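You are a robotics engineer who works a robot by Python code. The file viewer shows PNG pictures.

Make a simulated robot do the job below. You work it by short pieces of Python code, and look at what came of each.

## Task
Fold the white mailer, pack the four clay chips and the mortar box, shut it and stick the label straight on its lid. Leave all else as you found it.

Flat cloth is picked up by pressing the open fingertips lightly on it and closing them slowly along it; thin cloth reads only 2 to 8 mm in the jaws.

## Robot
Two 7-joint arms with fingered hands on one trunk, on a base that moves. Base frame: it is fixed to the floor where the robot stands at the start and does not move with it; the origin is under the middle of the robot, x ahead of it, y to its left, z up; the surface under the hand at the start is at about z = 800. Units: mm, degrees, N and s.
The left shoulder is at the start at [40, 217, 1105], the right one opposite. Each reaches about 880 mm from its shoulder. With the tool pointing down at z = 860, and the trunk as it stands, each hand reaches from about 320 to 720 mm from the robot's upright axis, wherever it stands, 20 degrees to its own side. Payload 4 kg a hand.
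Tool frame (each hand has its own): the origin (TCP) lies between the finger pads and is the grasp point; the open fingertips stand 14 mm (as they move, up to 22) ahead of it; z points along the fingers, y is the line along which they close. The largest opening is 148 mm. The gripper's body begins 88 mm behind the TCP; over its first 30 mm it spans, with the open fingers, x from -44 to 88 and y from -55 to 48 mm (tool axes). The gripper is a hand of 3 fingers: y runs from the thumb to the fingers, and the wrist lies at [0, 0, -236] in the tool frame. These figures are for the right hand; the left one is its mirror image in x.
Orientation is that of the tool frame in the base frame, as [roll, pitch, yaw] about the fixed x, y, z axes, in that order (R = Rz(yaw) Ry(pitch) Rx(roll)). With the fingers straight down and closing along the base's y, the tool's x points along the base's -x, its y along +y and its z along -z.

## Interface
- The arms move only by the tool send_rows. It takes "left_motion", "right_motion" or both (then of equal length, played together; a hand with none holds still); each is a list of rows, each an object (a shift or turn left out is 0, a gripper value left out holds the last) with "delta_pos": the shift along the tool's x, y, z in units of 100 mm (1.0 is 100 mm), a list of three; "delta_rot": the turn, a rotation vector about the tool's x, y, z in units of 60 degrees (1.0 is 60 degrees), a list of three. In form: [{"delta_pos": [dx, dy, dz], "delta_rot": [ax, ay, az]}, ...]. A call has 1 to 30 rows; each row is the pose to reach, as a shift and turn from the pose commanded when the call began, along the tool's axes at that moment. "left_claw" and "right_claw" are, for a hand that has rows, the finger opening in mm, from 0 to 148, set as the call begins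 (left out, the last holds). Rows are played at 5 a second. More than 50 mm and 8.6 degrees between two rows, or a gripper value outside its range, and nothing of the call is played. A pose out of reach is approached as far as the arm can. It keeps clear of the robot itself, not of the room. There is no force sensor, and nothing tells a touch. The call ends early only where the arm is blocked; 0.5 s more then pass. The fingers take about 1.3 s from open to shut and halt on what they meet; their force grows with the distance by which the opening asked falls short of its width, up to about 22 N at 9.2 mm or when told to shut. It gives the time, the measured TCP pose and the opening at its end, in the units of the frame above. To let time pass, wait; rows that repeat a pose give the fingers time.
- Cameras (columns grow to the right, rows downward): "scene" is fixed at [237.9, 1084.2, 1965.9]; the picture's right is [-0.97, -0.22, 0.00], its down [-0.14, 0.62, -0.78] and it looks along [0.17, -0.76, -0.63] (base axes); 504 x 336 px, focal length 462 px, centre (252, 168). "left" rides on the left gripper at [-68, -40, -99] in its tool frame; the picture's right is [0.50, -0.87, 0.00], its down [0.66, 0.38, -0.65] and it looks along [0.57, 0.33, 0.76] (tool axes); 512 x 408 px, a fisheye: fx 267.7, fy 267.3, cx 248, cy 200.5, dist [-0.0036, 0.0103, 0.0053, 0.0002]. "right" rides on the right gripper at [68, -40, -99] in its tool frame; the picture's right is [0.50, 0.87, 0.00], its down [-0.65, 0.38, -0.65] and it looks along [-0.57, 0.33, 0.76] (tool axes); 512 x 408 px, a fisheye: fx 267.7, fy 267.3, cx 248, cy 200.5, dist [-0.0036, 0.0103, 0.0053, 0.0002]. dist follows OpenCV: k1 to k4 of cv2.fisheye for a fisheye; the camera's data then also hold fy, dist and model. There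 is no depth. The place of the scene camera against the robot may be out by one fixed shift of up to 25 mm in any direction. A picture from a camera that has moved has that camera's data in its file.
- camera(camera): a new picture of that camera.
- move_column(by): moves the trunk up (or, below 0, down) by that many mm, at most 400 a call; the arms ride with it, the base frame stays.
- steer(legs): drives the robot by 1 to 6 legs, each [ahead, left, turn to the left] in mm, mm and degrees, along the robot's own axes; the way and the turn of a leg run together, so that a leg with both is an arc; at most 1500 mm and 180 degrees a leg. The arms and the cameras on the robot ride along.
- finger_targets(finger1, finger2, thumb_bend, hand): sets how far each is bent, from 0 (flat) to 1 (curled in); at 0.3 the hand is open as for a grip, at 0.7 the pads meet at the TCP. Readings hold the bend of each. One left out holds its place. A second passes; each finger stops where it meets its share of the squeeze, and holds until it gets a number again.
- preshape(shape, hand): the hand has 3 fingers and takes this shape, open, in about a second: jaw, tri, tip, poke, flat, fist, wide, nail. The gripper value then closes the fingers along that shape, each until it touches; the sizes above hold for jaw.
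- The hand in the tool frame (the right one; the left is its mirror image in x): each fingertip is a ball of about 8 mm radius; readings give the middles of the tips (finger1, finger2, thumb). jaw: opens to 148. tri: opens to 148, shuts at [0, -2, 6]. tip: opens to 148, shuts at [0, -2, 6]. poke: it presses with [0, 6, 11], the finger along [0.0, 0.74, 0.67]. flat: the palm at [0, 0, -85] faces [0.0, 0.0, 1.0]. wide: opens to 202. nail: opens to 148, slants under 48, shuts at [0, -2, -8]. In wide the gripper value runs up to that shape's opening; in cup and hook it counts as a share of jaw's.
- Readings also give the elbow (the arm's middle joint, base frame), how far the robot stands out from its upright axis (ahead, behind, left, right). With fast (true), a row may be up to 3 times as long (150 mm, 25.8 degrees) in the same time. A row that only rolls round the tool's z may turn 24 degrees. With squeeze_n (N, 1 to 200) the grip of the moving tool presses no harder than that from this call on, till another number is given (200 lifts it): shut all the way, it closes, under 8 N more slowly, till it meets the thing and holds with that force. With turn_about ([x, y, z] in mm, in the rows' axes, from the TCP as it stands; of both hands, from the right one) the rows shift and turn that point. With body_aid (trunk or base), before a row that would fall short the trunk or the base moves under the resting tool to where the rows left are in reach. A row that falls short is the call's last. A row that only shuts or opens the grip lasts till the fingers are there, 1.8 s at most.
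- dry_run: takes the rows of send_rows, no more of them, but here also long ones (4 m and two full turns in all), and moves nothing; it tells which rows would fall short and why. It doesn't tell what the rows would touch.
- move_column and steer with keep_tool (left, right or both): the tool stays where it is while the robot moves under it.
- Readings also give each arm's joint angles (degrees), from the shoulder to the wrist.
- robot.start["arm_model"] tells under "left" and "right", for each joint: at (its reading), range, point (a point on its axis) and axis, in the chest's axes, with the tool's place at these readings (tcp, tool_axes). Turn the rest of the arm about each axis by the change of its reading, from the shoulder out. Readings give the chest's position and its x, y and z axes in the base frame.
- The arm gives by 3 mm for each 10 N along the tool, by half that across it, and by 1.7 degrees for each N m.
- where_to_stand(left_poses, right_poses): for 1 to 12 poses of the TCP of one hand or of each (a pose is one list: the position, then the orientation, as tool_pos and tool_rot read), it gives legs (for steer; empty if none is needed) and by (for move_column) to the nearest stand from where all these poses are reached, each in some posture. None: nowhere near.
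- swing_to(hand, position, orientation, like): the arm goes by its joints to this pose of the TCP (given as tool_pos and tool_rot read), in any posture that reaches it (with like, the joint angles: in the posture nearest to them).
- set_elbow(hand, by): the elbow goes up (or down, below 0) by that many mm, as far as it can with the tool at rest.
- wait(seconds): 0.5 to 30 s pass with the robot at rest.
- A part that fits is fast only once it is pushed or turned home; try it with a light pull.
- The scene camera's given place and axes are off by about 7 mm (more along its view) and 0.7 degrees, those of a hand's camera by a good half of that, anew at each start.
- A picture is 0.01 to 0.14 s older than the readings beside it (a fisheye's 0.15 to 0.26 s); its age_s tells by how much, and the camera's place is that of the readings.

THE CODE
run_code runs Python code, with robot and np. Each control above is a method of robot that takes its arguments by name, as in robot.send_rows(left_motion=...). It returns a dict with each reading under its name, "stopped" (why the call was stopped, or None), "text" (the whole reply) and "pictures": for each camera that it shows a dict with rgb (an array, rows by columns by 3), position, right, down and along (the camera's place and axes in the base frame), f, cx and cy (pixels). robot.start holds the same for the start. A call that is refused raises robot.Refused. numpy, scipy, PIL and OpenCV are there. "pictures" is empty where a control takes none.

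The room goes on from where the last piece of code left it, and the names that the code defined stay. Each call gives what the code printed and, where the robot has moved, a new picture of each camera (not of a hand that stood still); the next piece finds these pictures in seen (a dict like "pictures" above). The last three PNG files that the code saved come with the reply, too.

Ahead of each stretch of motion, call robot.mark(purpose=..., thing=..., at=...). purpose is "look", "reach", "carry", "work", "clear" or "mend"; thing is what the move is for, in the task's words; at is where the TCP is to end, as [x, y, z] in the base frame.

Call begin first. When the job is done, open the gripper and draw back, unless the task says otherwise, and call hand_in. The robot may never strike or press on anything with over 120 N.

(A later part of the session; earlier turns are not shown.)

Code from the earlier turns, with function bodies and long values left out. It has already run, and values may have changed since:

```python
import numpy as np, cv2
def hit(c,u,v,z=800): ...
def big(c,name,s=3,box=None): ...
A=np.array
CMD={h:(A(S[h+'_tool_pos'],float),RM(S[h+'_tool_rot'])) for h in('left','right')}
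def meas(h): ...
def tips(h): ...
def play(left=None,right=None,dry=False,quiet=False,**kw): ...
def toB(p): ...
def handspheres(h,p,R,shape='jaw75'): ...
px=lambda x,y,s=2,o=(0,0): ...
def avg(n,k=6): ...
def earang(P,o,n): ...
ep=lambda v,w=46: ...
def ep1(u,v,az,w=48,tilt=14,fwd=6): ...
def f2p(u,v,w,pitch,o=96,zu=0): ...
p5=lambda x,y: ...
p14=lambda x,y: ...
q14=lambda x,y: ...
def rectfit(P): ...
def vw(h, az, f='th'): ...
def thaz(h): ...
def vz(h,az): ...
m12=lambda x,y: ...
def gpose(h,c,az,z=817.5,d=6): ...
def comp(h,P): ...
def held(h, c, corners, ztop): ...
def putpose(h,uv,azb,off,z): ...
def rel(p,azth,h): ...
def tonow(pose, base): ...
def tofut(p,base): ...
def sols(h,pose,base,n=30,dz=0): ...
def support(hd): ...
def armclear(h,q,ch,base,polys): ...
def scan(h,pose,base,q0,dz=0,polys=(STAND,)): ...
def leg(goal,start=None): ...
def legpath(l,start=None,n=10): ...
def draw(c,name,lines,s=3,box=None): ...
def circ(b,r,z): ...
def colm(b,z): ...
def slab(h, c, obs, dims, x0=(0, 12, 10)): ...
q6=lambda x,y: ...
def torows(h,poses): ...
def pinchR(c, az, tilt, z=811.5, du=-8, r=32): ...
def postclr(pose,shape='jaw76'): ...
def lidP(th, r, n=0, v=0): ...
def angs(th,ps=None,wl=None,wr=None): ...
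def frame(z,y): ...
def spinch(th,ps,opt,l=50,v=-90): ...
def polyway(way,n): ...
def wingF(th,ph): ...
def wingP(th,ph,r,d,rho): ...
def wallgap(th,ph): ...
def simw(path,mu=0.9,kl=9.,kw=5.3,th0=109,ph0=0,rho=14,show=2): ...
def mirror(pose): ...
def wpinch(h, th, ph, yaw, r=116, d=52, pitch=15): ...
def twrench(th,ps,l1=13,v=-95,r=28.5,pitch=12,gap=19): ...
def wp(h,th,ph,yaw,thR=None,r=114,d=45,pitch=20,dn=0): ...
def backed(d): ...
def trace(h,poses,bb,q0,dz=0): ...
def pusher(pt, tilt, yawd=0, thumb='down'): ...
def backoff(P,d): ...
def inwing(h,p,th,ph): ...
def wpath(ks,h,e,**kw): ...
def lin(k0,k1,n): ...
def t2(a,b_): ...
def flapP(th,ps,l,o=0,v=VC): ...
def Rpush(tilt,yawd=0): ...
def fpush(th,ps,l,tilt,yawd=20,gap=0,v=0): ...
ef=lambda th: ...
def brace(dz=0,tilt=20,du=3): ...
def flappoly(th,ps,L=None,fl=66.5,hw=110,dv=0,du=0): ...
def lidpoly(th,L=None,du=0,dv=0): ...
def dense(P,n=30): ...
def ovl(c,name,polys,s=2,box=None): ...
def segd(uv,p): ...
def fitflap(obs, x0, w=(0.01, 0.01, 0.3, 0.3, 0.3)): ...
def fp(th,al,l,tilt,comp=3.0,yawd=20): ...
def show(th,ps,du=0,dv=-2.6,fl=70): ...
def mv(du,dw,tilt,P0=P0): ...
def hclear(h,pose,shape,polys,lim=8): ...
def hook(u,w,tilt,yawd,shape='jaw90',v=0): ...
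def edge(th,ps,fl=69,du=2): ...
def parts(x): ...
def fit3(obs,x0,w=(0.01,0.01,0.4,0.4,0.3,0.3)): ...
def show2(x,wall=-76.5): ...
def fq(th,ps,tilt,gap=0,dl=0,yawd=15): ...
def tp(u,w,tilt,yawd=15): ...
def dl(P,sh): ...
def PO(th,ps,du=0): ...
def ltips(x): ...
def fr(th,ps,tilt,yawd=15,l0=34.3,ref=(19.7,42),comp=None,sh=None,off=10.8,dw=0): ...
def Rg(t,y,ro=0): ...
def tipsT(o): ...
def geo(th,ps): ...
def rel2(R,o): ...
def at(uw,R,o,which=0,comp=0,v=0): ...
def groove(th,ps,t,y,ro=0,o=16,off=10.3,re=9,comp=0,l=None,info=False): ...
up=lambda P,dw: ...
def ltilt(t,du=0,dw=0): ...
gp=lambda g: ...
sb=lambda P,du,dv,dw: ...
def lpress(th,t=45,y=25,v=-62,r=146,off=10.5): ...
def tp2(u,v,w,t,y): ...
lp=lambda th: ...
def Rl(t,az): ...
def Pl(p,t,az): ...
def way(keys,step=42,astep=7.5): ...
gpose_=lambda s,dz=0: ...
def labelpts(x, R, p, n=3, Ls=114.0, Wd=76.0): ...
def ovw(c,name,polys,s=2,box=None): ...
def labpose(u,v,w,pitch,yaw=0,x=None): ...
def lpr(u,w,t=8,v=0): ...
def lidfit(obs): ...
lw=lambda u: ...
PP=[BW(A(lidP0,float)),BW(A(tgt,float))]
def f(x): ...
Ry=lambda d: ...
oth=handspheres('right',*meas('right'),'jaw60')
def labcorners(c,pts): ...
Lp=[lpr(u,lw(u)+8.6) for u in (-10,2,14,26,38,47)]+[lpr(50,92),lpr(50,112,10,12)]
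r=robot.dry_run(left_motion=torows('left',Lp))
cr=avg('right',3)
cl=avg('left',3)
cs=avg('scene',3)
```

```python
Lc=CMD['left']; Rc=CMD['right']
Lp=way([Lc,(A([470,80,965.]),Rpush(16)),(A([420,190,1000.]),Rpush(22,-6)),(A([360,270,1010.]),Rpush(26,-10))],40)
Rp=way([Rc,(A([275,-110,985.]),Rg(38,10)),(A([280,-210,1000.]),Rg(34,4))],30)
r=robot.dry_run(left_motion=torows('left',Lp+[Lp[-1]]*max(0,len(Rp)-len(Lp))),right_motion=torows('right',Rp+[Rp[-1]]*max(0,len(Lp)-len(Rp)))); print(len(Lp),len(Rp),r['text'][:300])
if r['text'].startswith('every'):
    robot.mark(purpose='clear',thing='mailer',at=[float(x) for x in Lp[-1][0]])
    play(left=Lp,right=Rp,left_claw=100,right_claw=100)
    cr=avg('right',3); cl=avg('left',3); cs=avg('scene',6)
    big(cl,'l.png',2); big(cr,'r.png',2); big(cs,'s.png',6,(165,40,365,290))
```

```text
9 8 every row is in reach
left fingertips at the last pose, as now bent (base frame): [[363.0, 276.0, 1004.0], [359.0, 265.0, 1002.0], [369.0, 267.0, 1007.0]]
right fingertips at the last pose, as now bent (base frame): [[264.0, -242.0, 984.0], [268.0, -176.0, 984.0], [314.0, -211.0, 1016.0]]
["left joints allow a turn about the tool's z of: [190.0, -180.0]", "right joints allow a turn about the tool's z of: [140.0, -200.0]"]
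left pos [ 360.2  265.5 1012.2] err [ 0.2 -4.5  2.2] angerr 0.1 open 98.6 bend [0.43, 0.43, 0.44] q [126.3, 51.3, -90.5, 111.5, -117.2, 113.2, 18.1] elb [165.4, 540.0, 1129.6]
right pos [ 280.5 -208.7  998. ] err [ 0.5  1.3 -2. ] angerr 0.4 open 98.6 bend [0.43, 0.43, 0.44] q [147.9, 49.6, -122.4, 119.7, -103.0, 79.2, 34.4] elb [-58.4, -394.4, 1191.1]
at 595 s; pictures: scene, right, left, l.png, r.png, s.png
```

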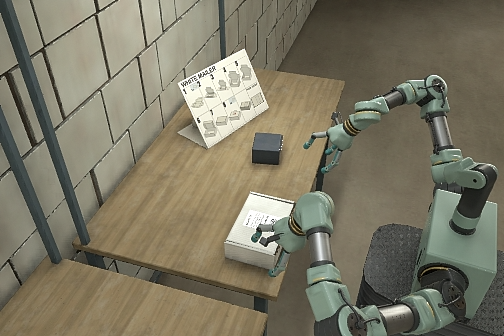

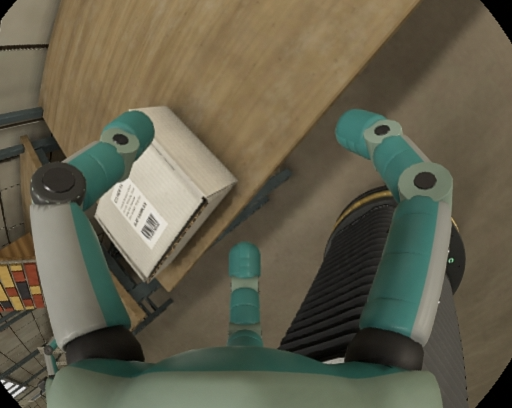

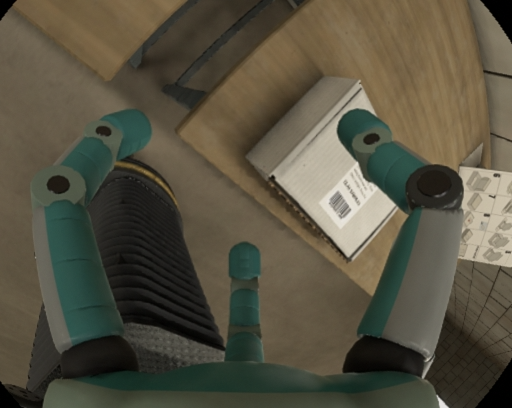

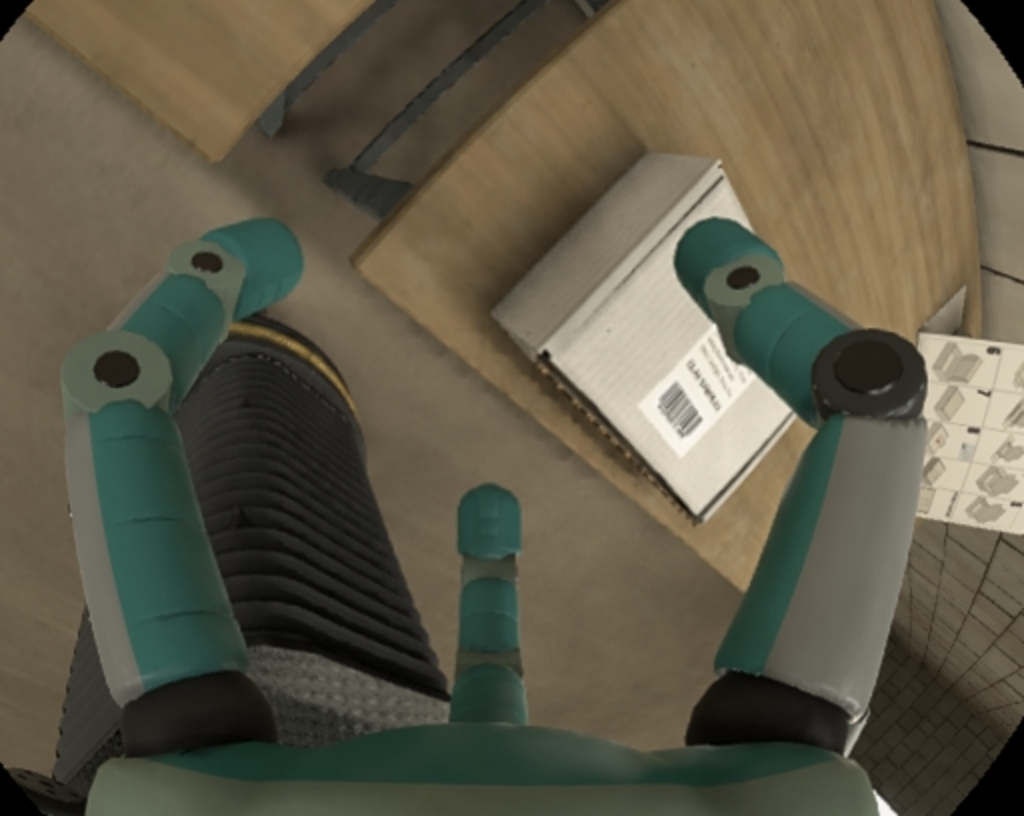

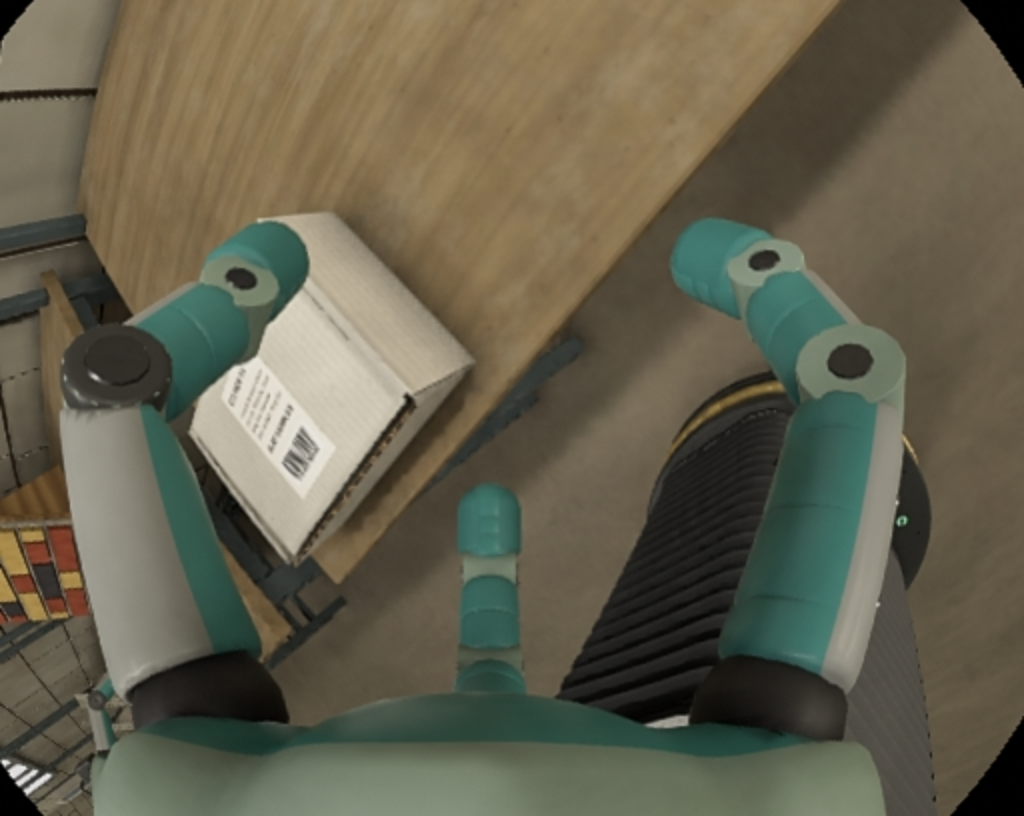

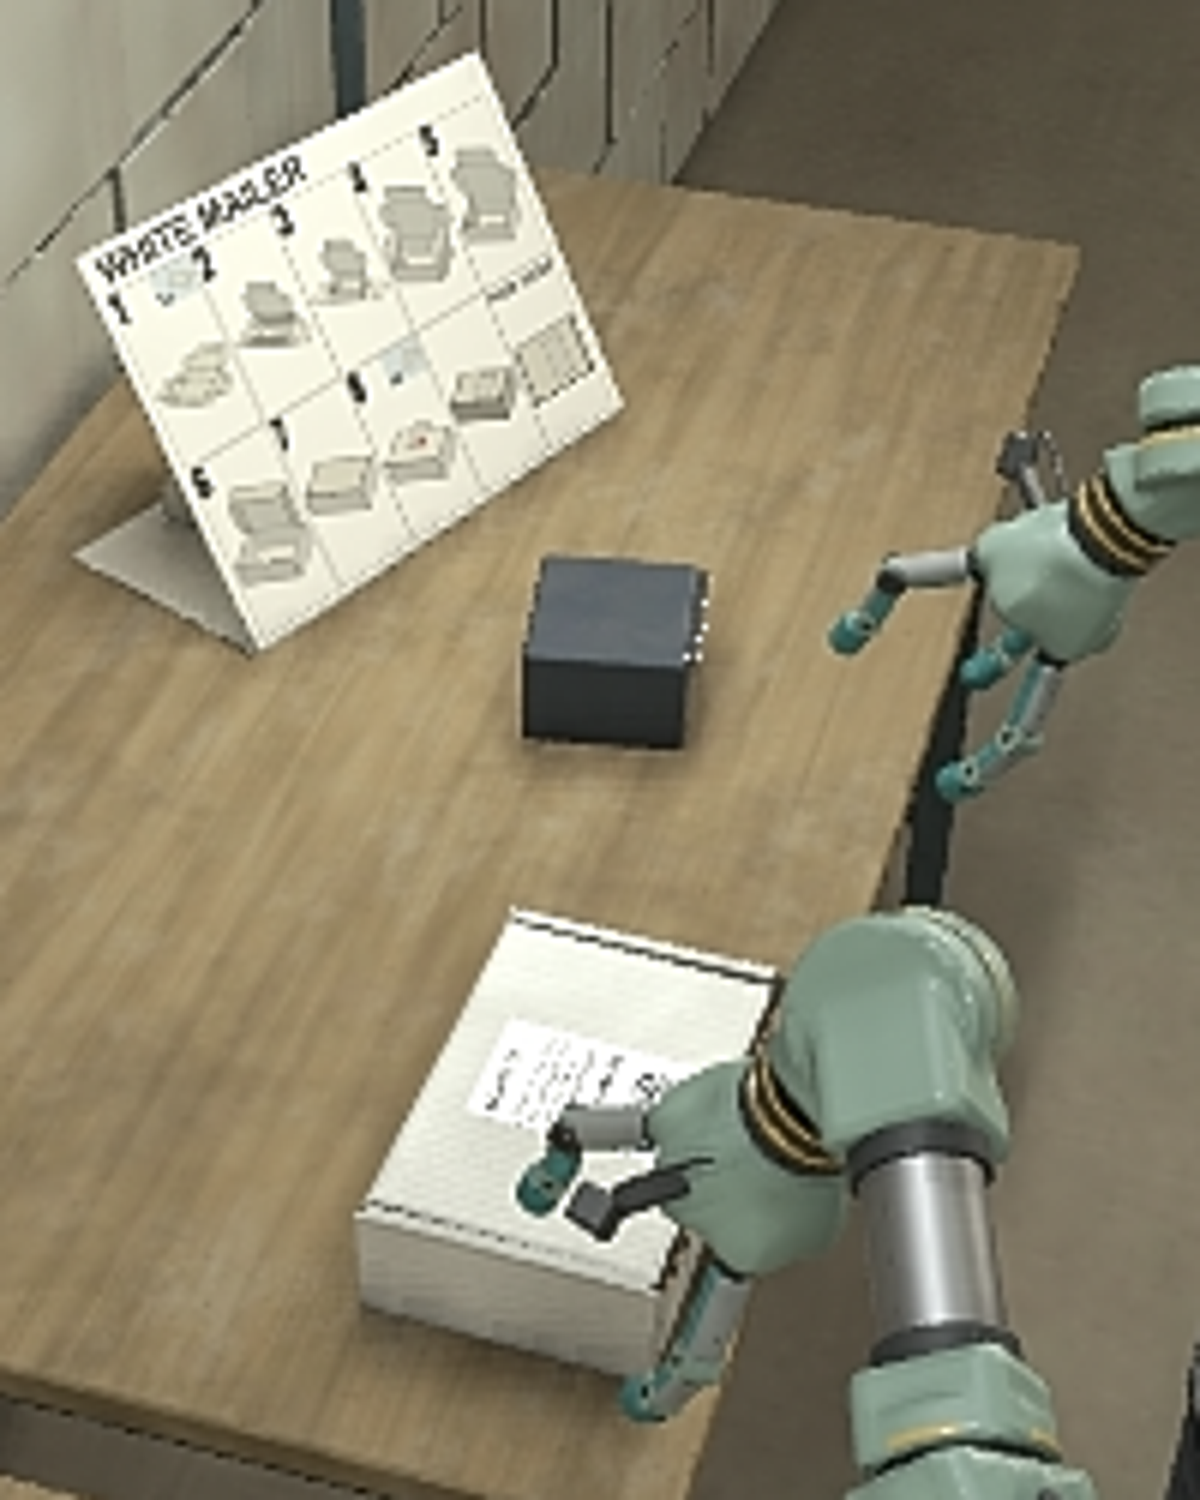

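```python
from PIL import Image
for c in ("scene","left","right"):
    r = robot.camera(camera=c)
    p = r["pictures"][c]
    im = Image.fromarray(np.asarray(p["rgb"]).astype(np.uint8))
    im = im.resize((im.width*2, im.height*2), Image.LANCZOS)
    im.save(f"final_{c}.png")
print(r["text"][:1500])
```

```text
taken
at 595 s; pictures: final_scene.png, final_left.png, final_right.png
```

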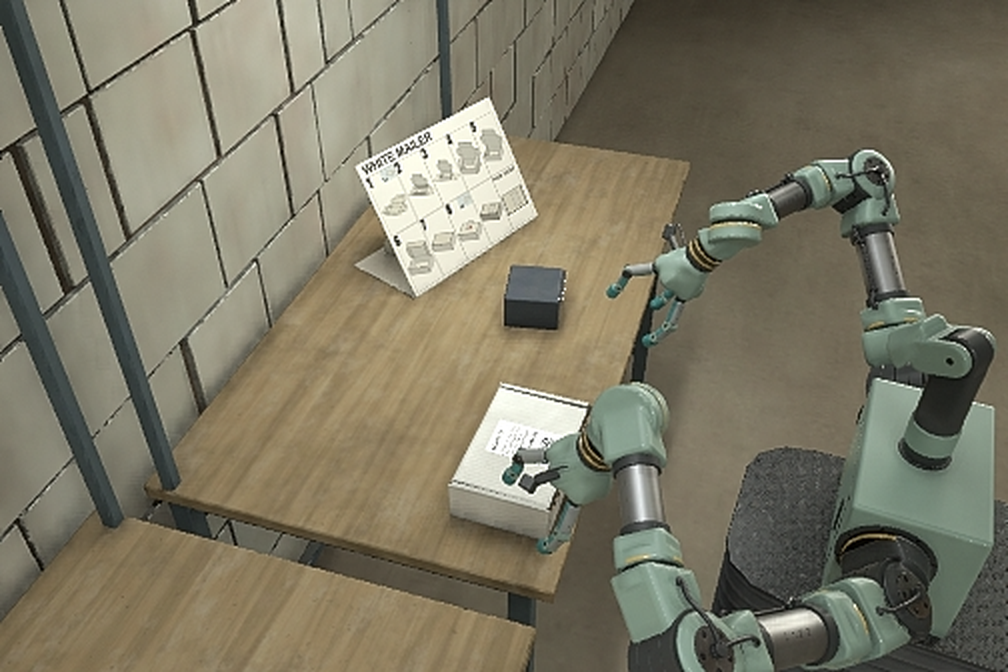

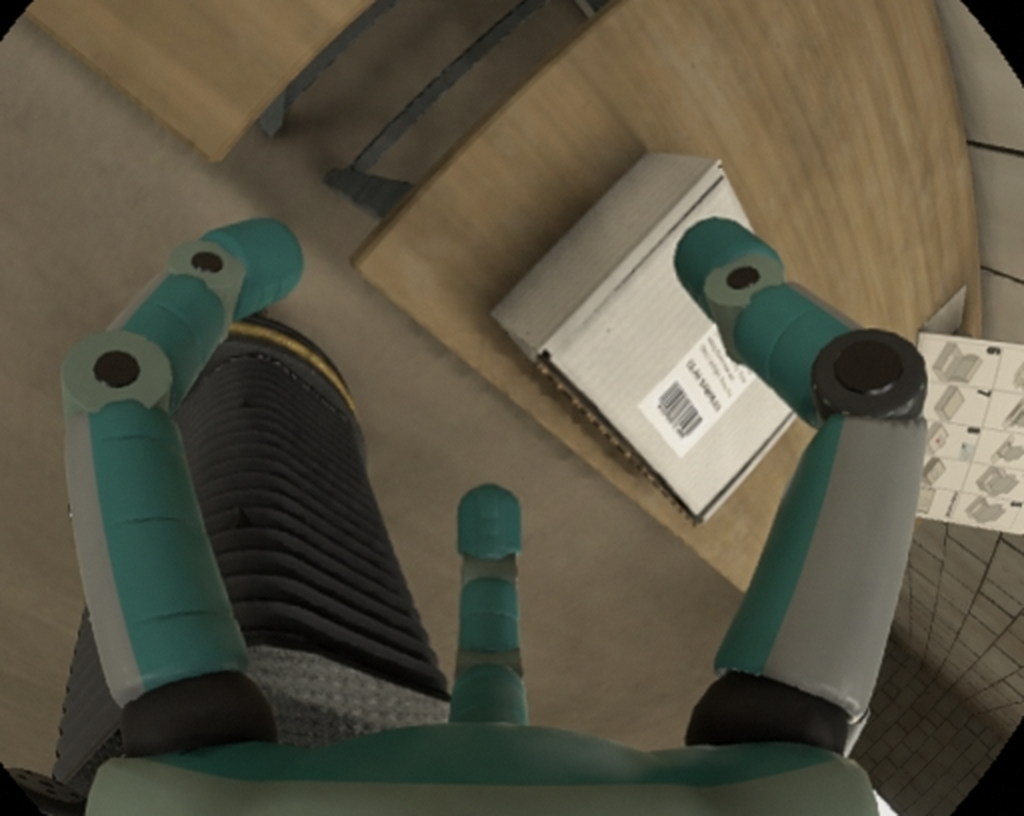

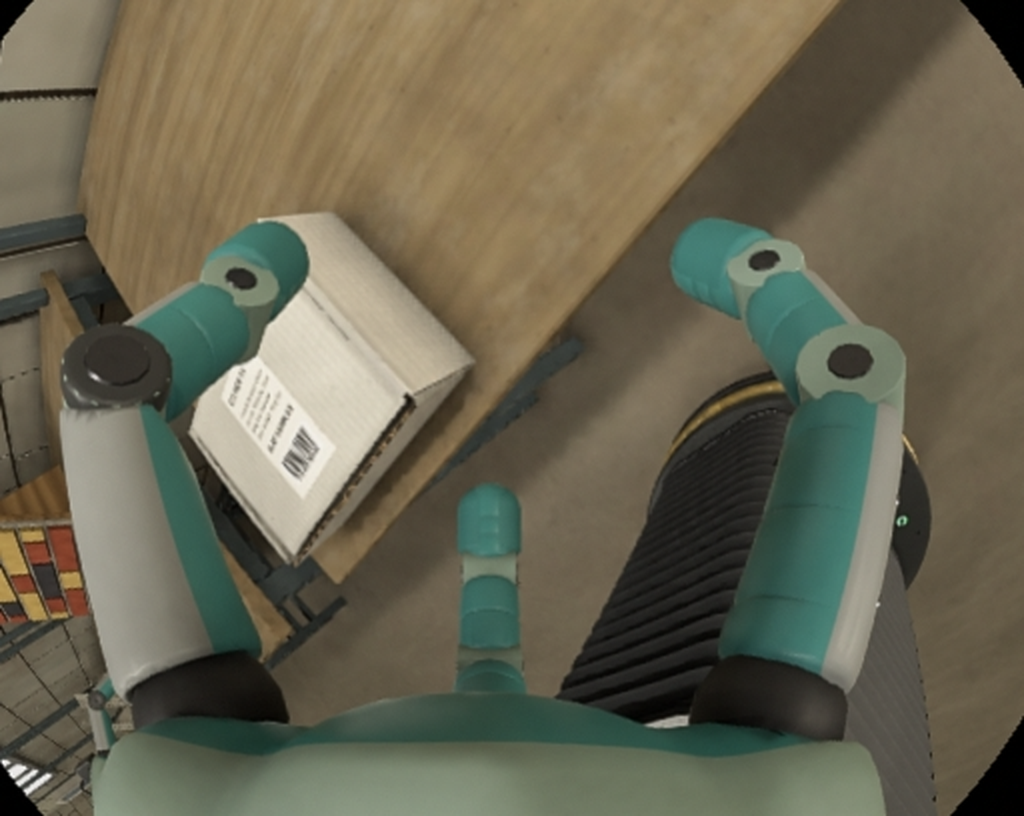

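Request:
hand_in()

```text
Handed in.
```

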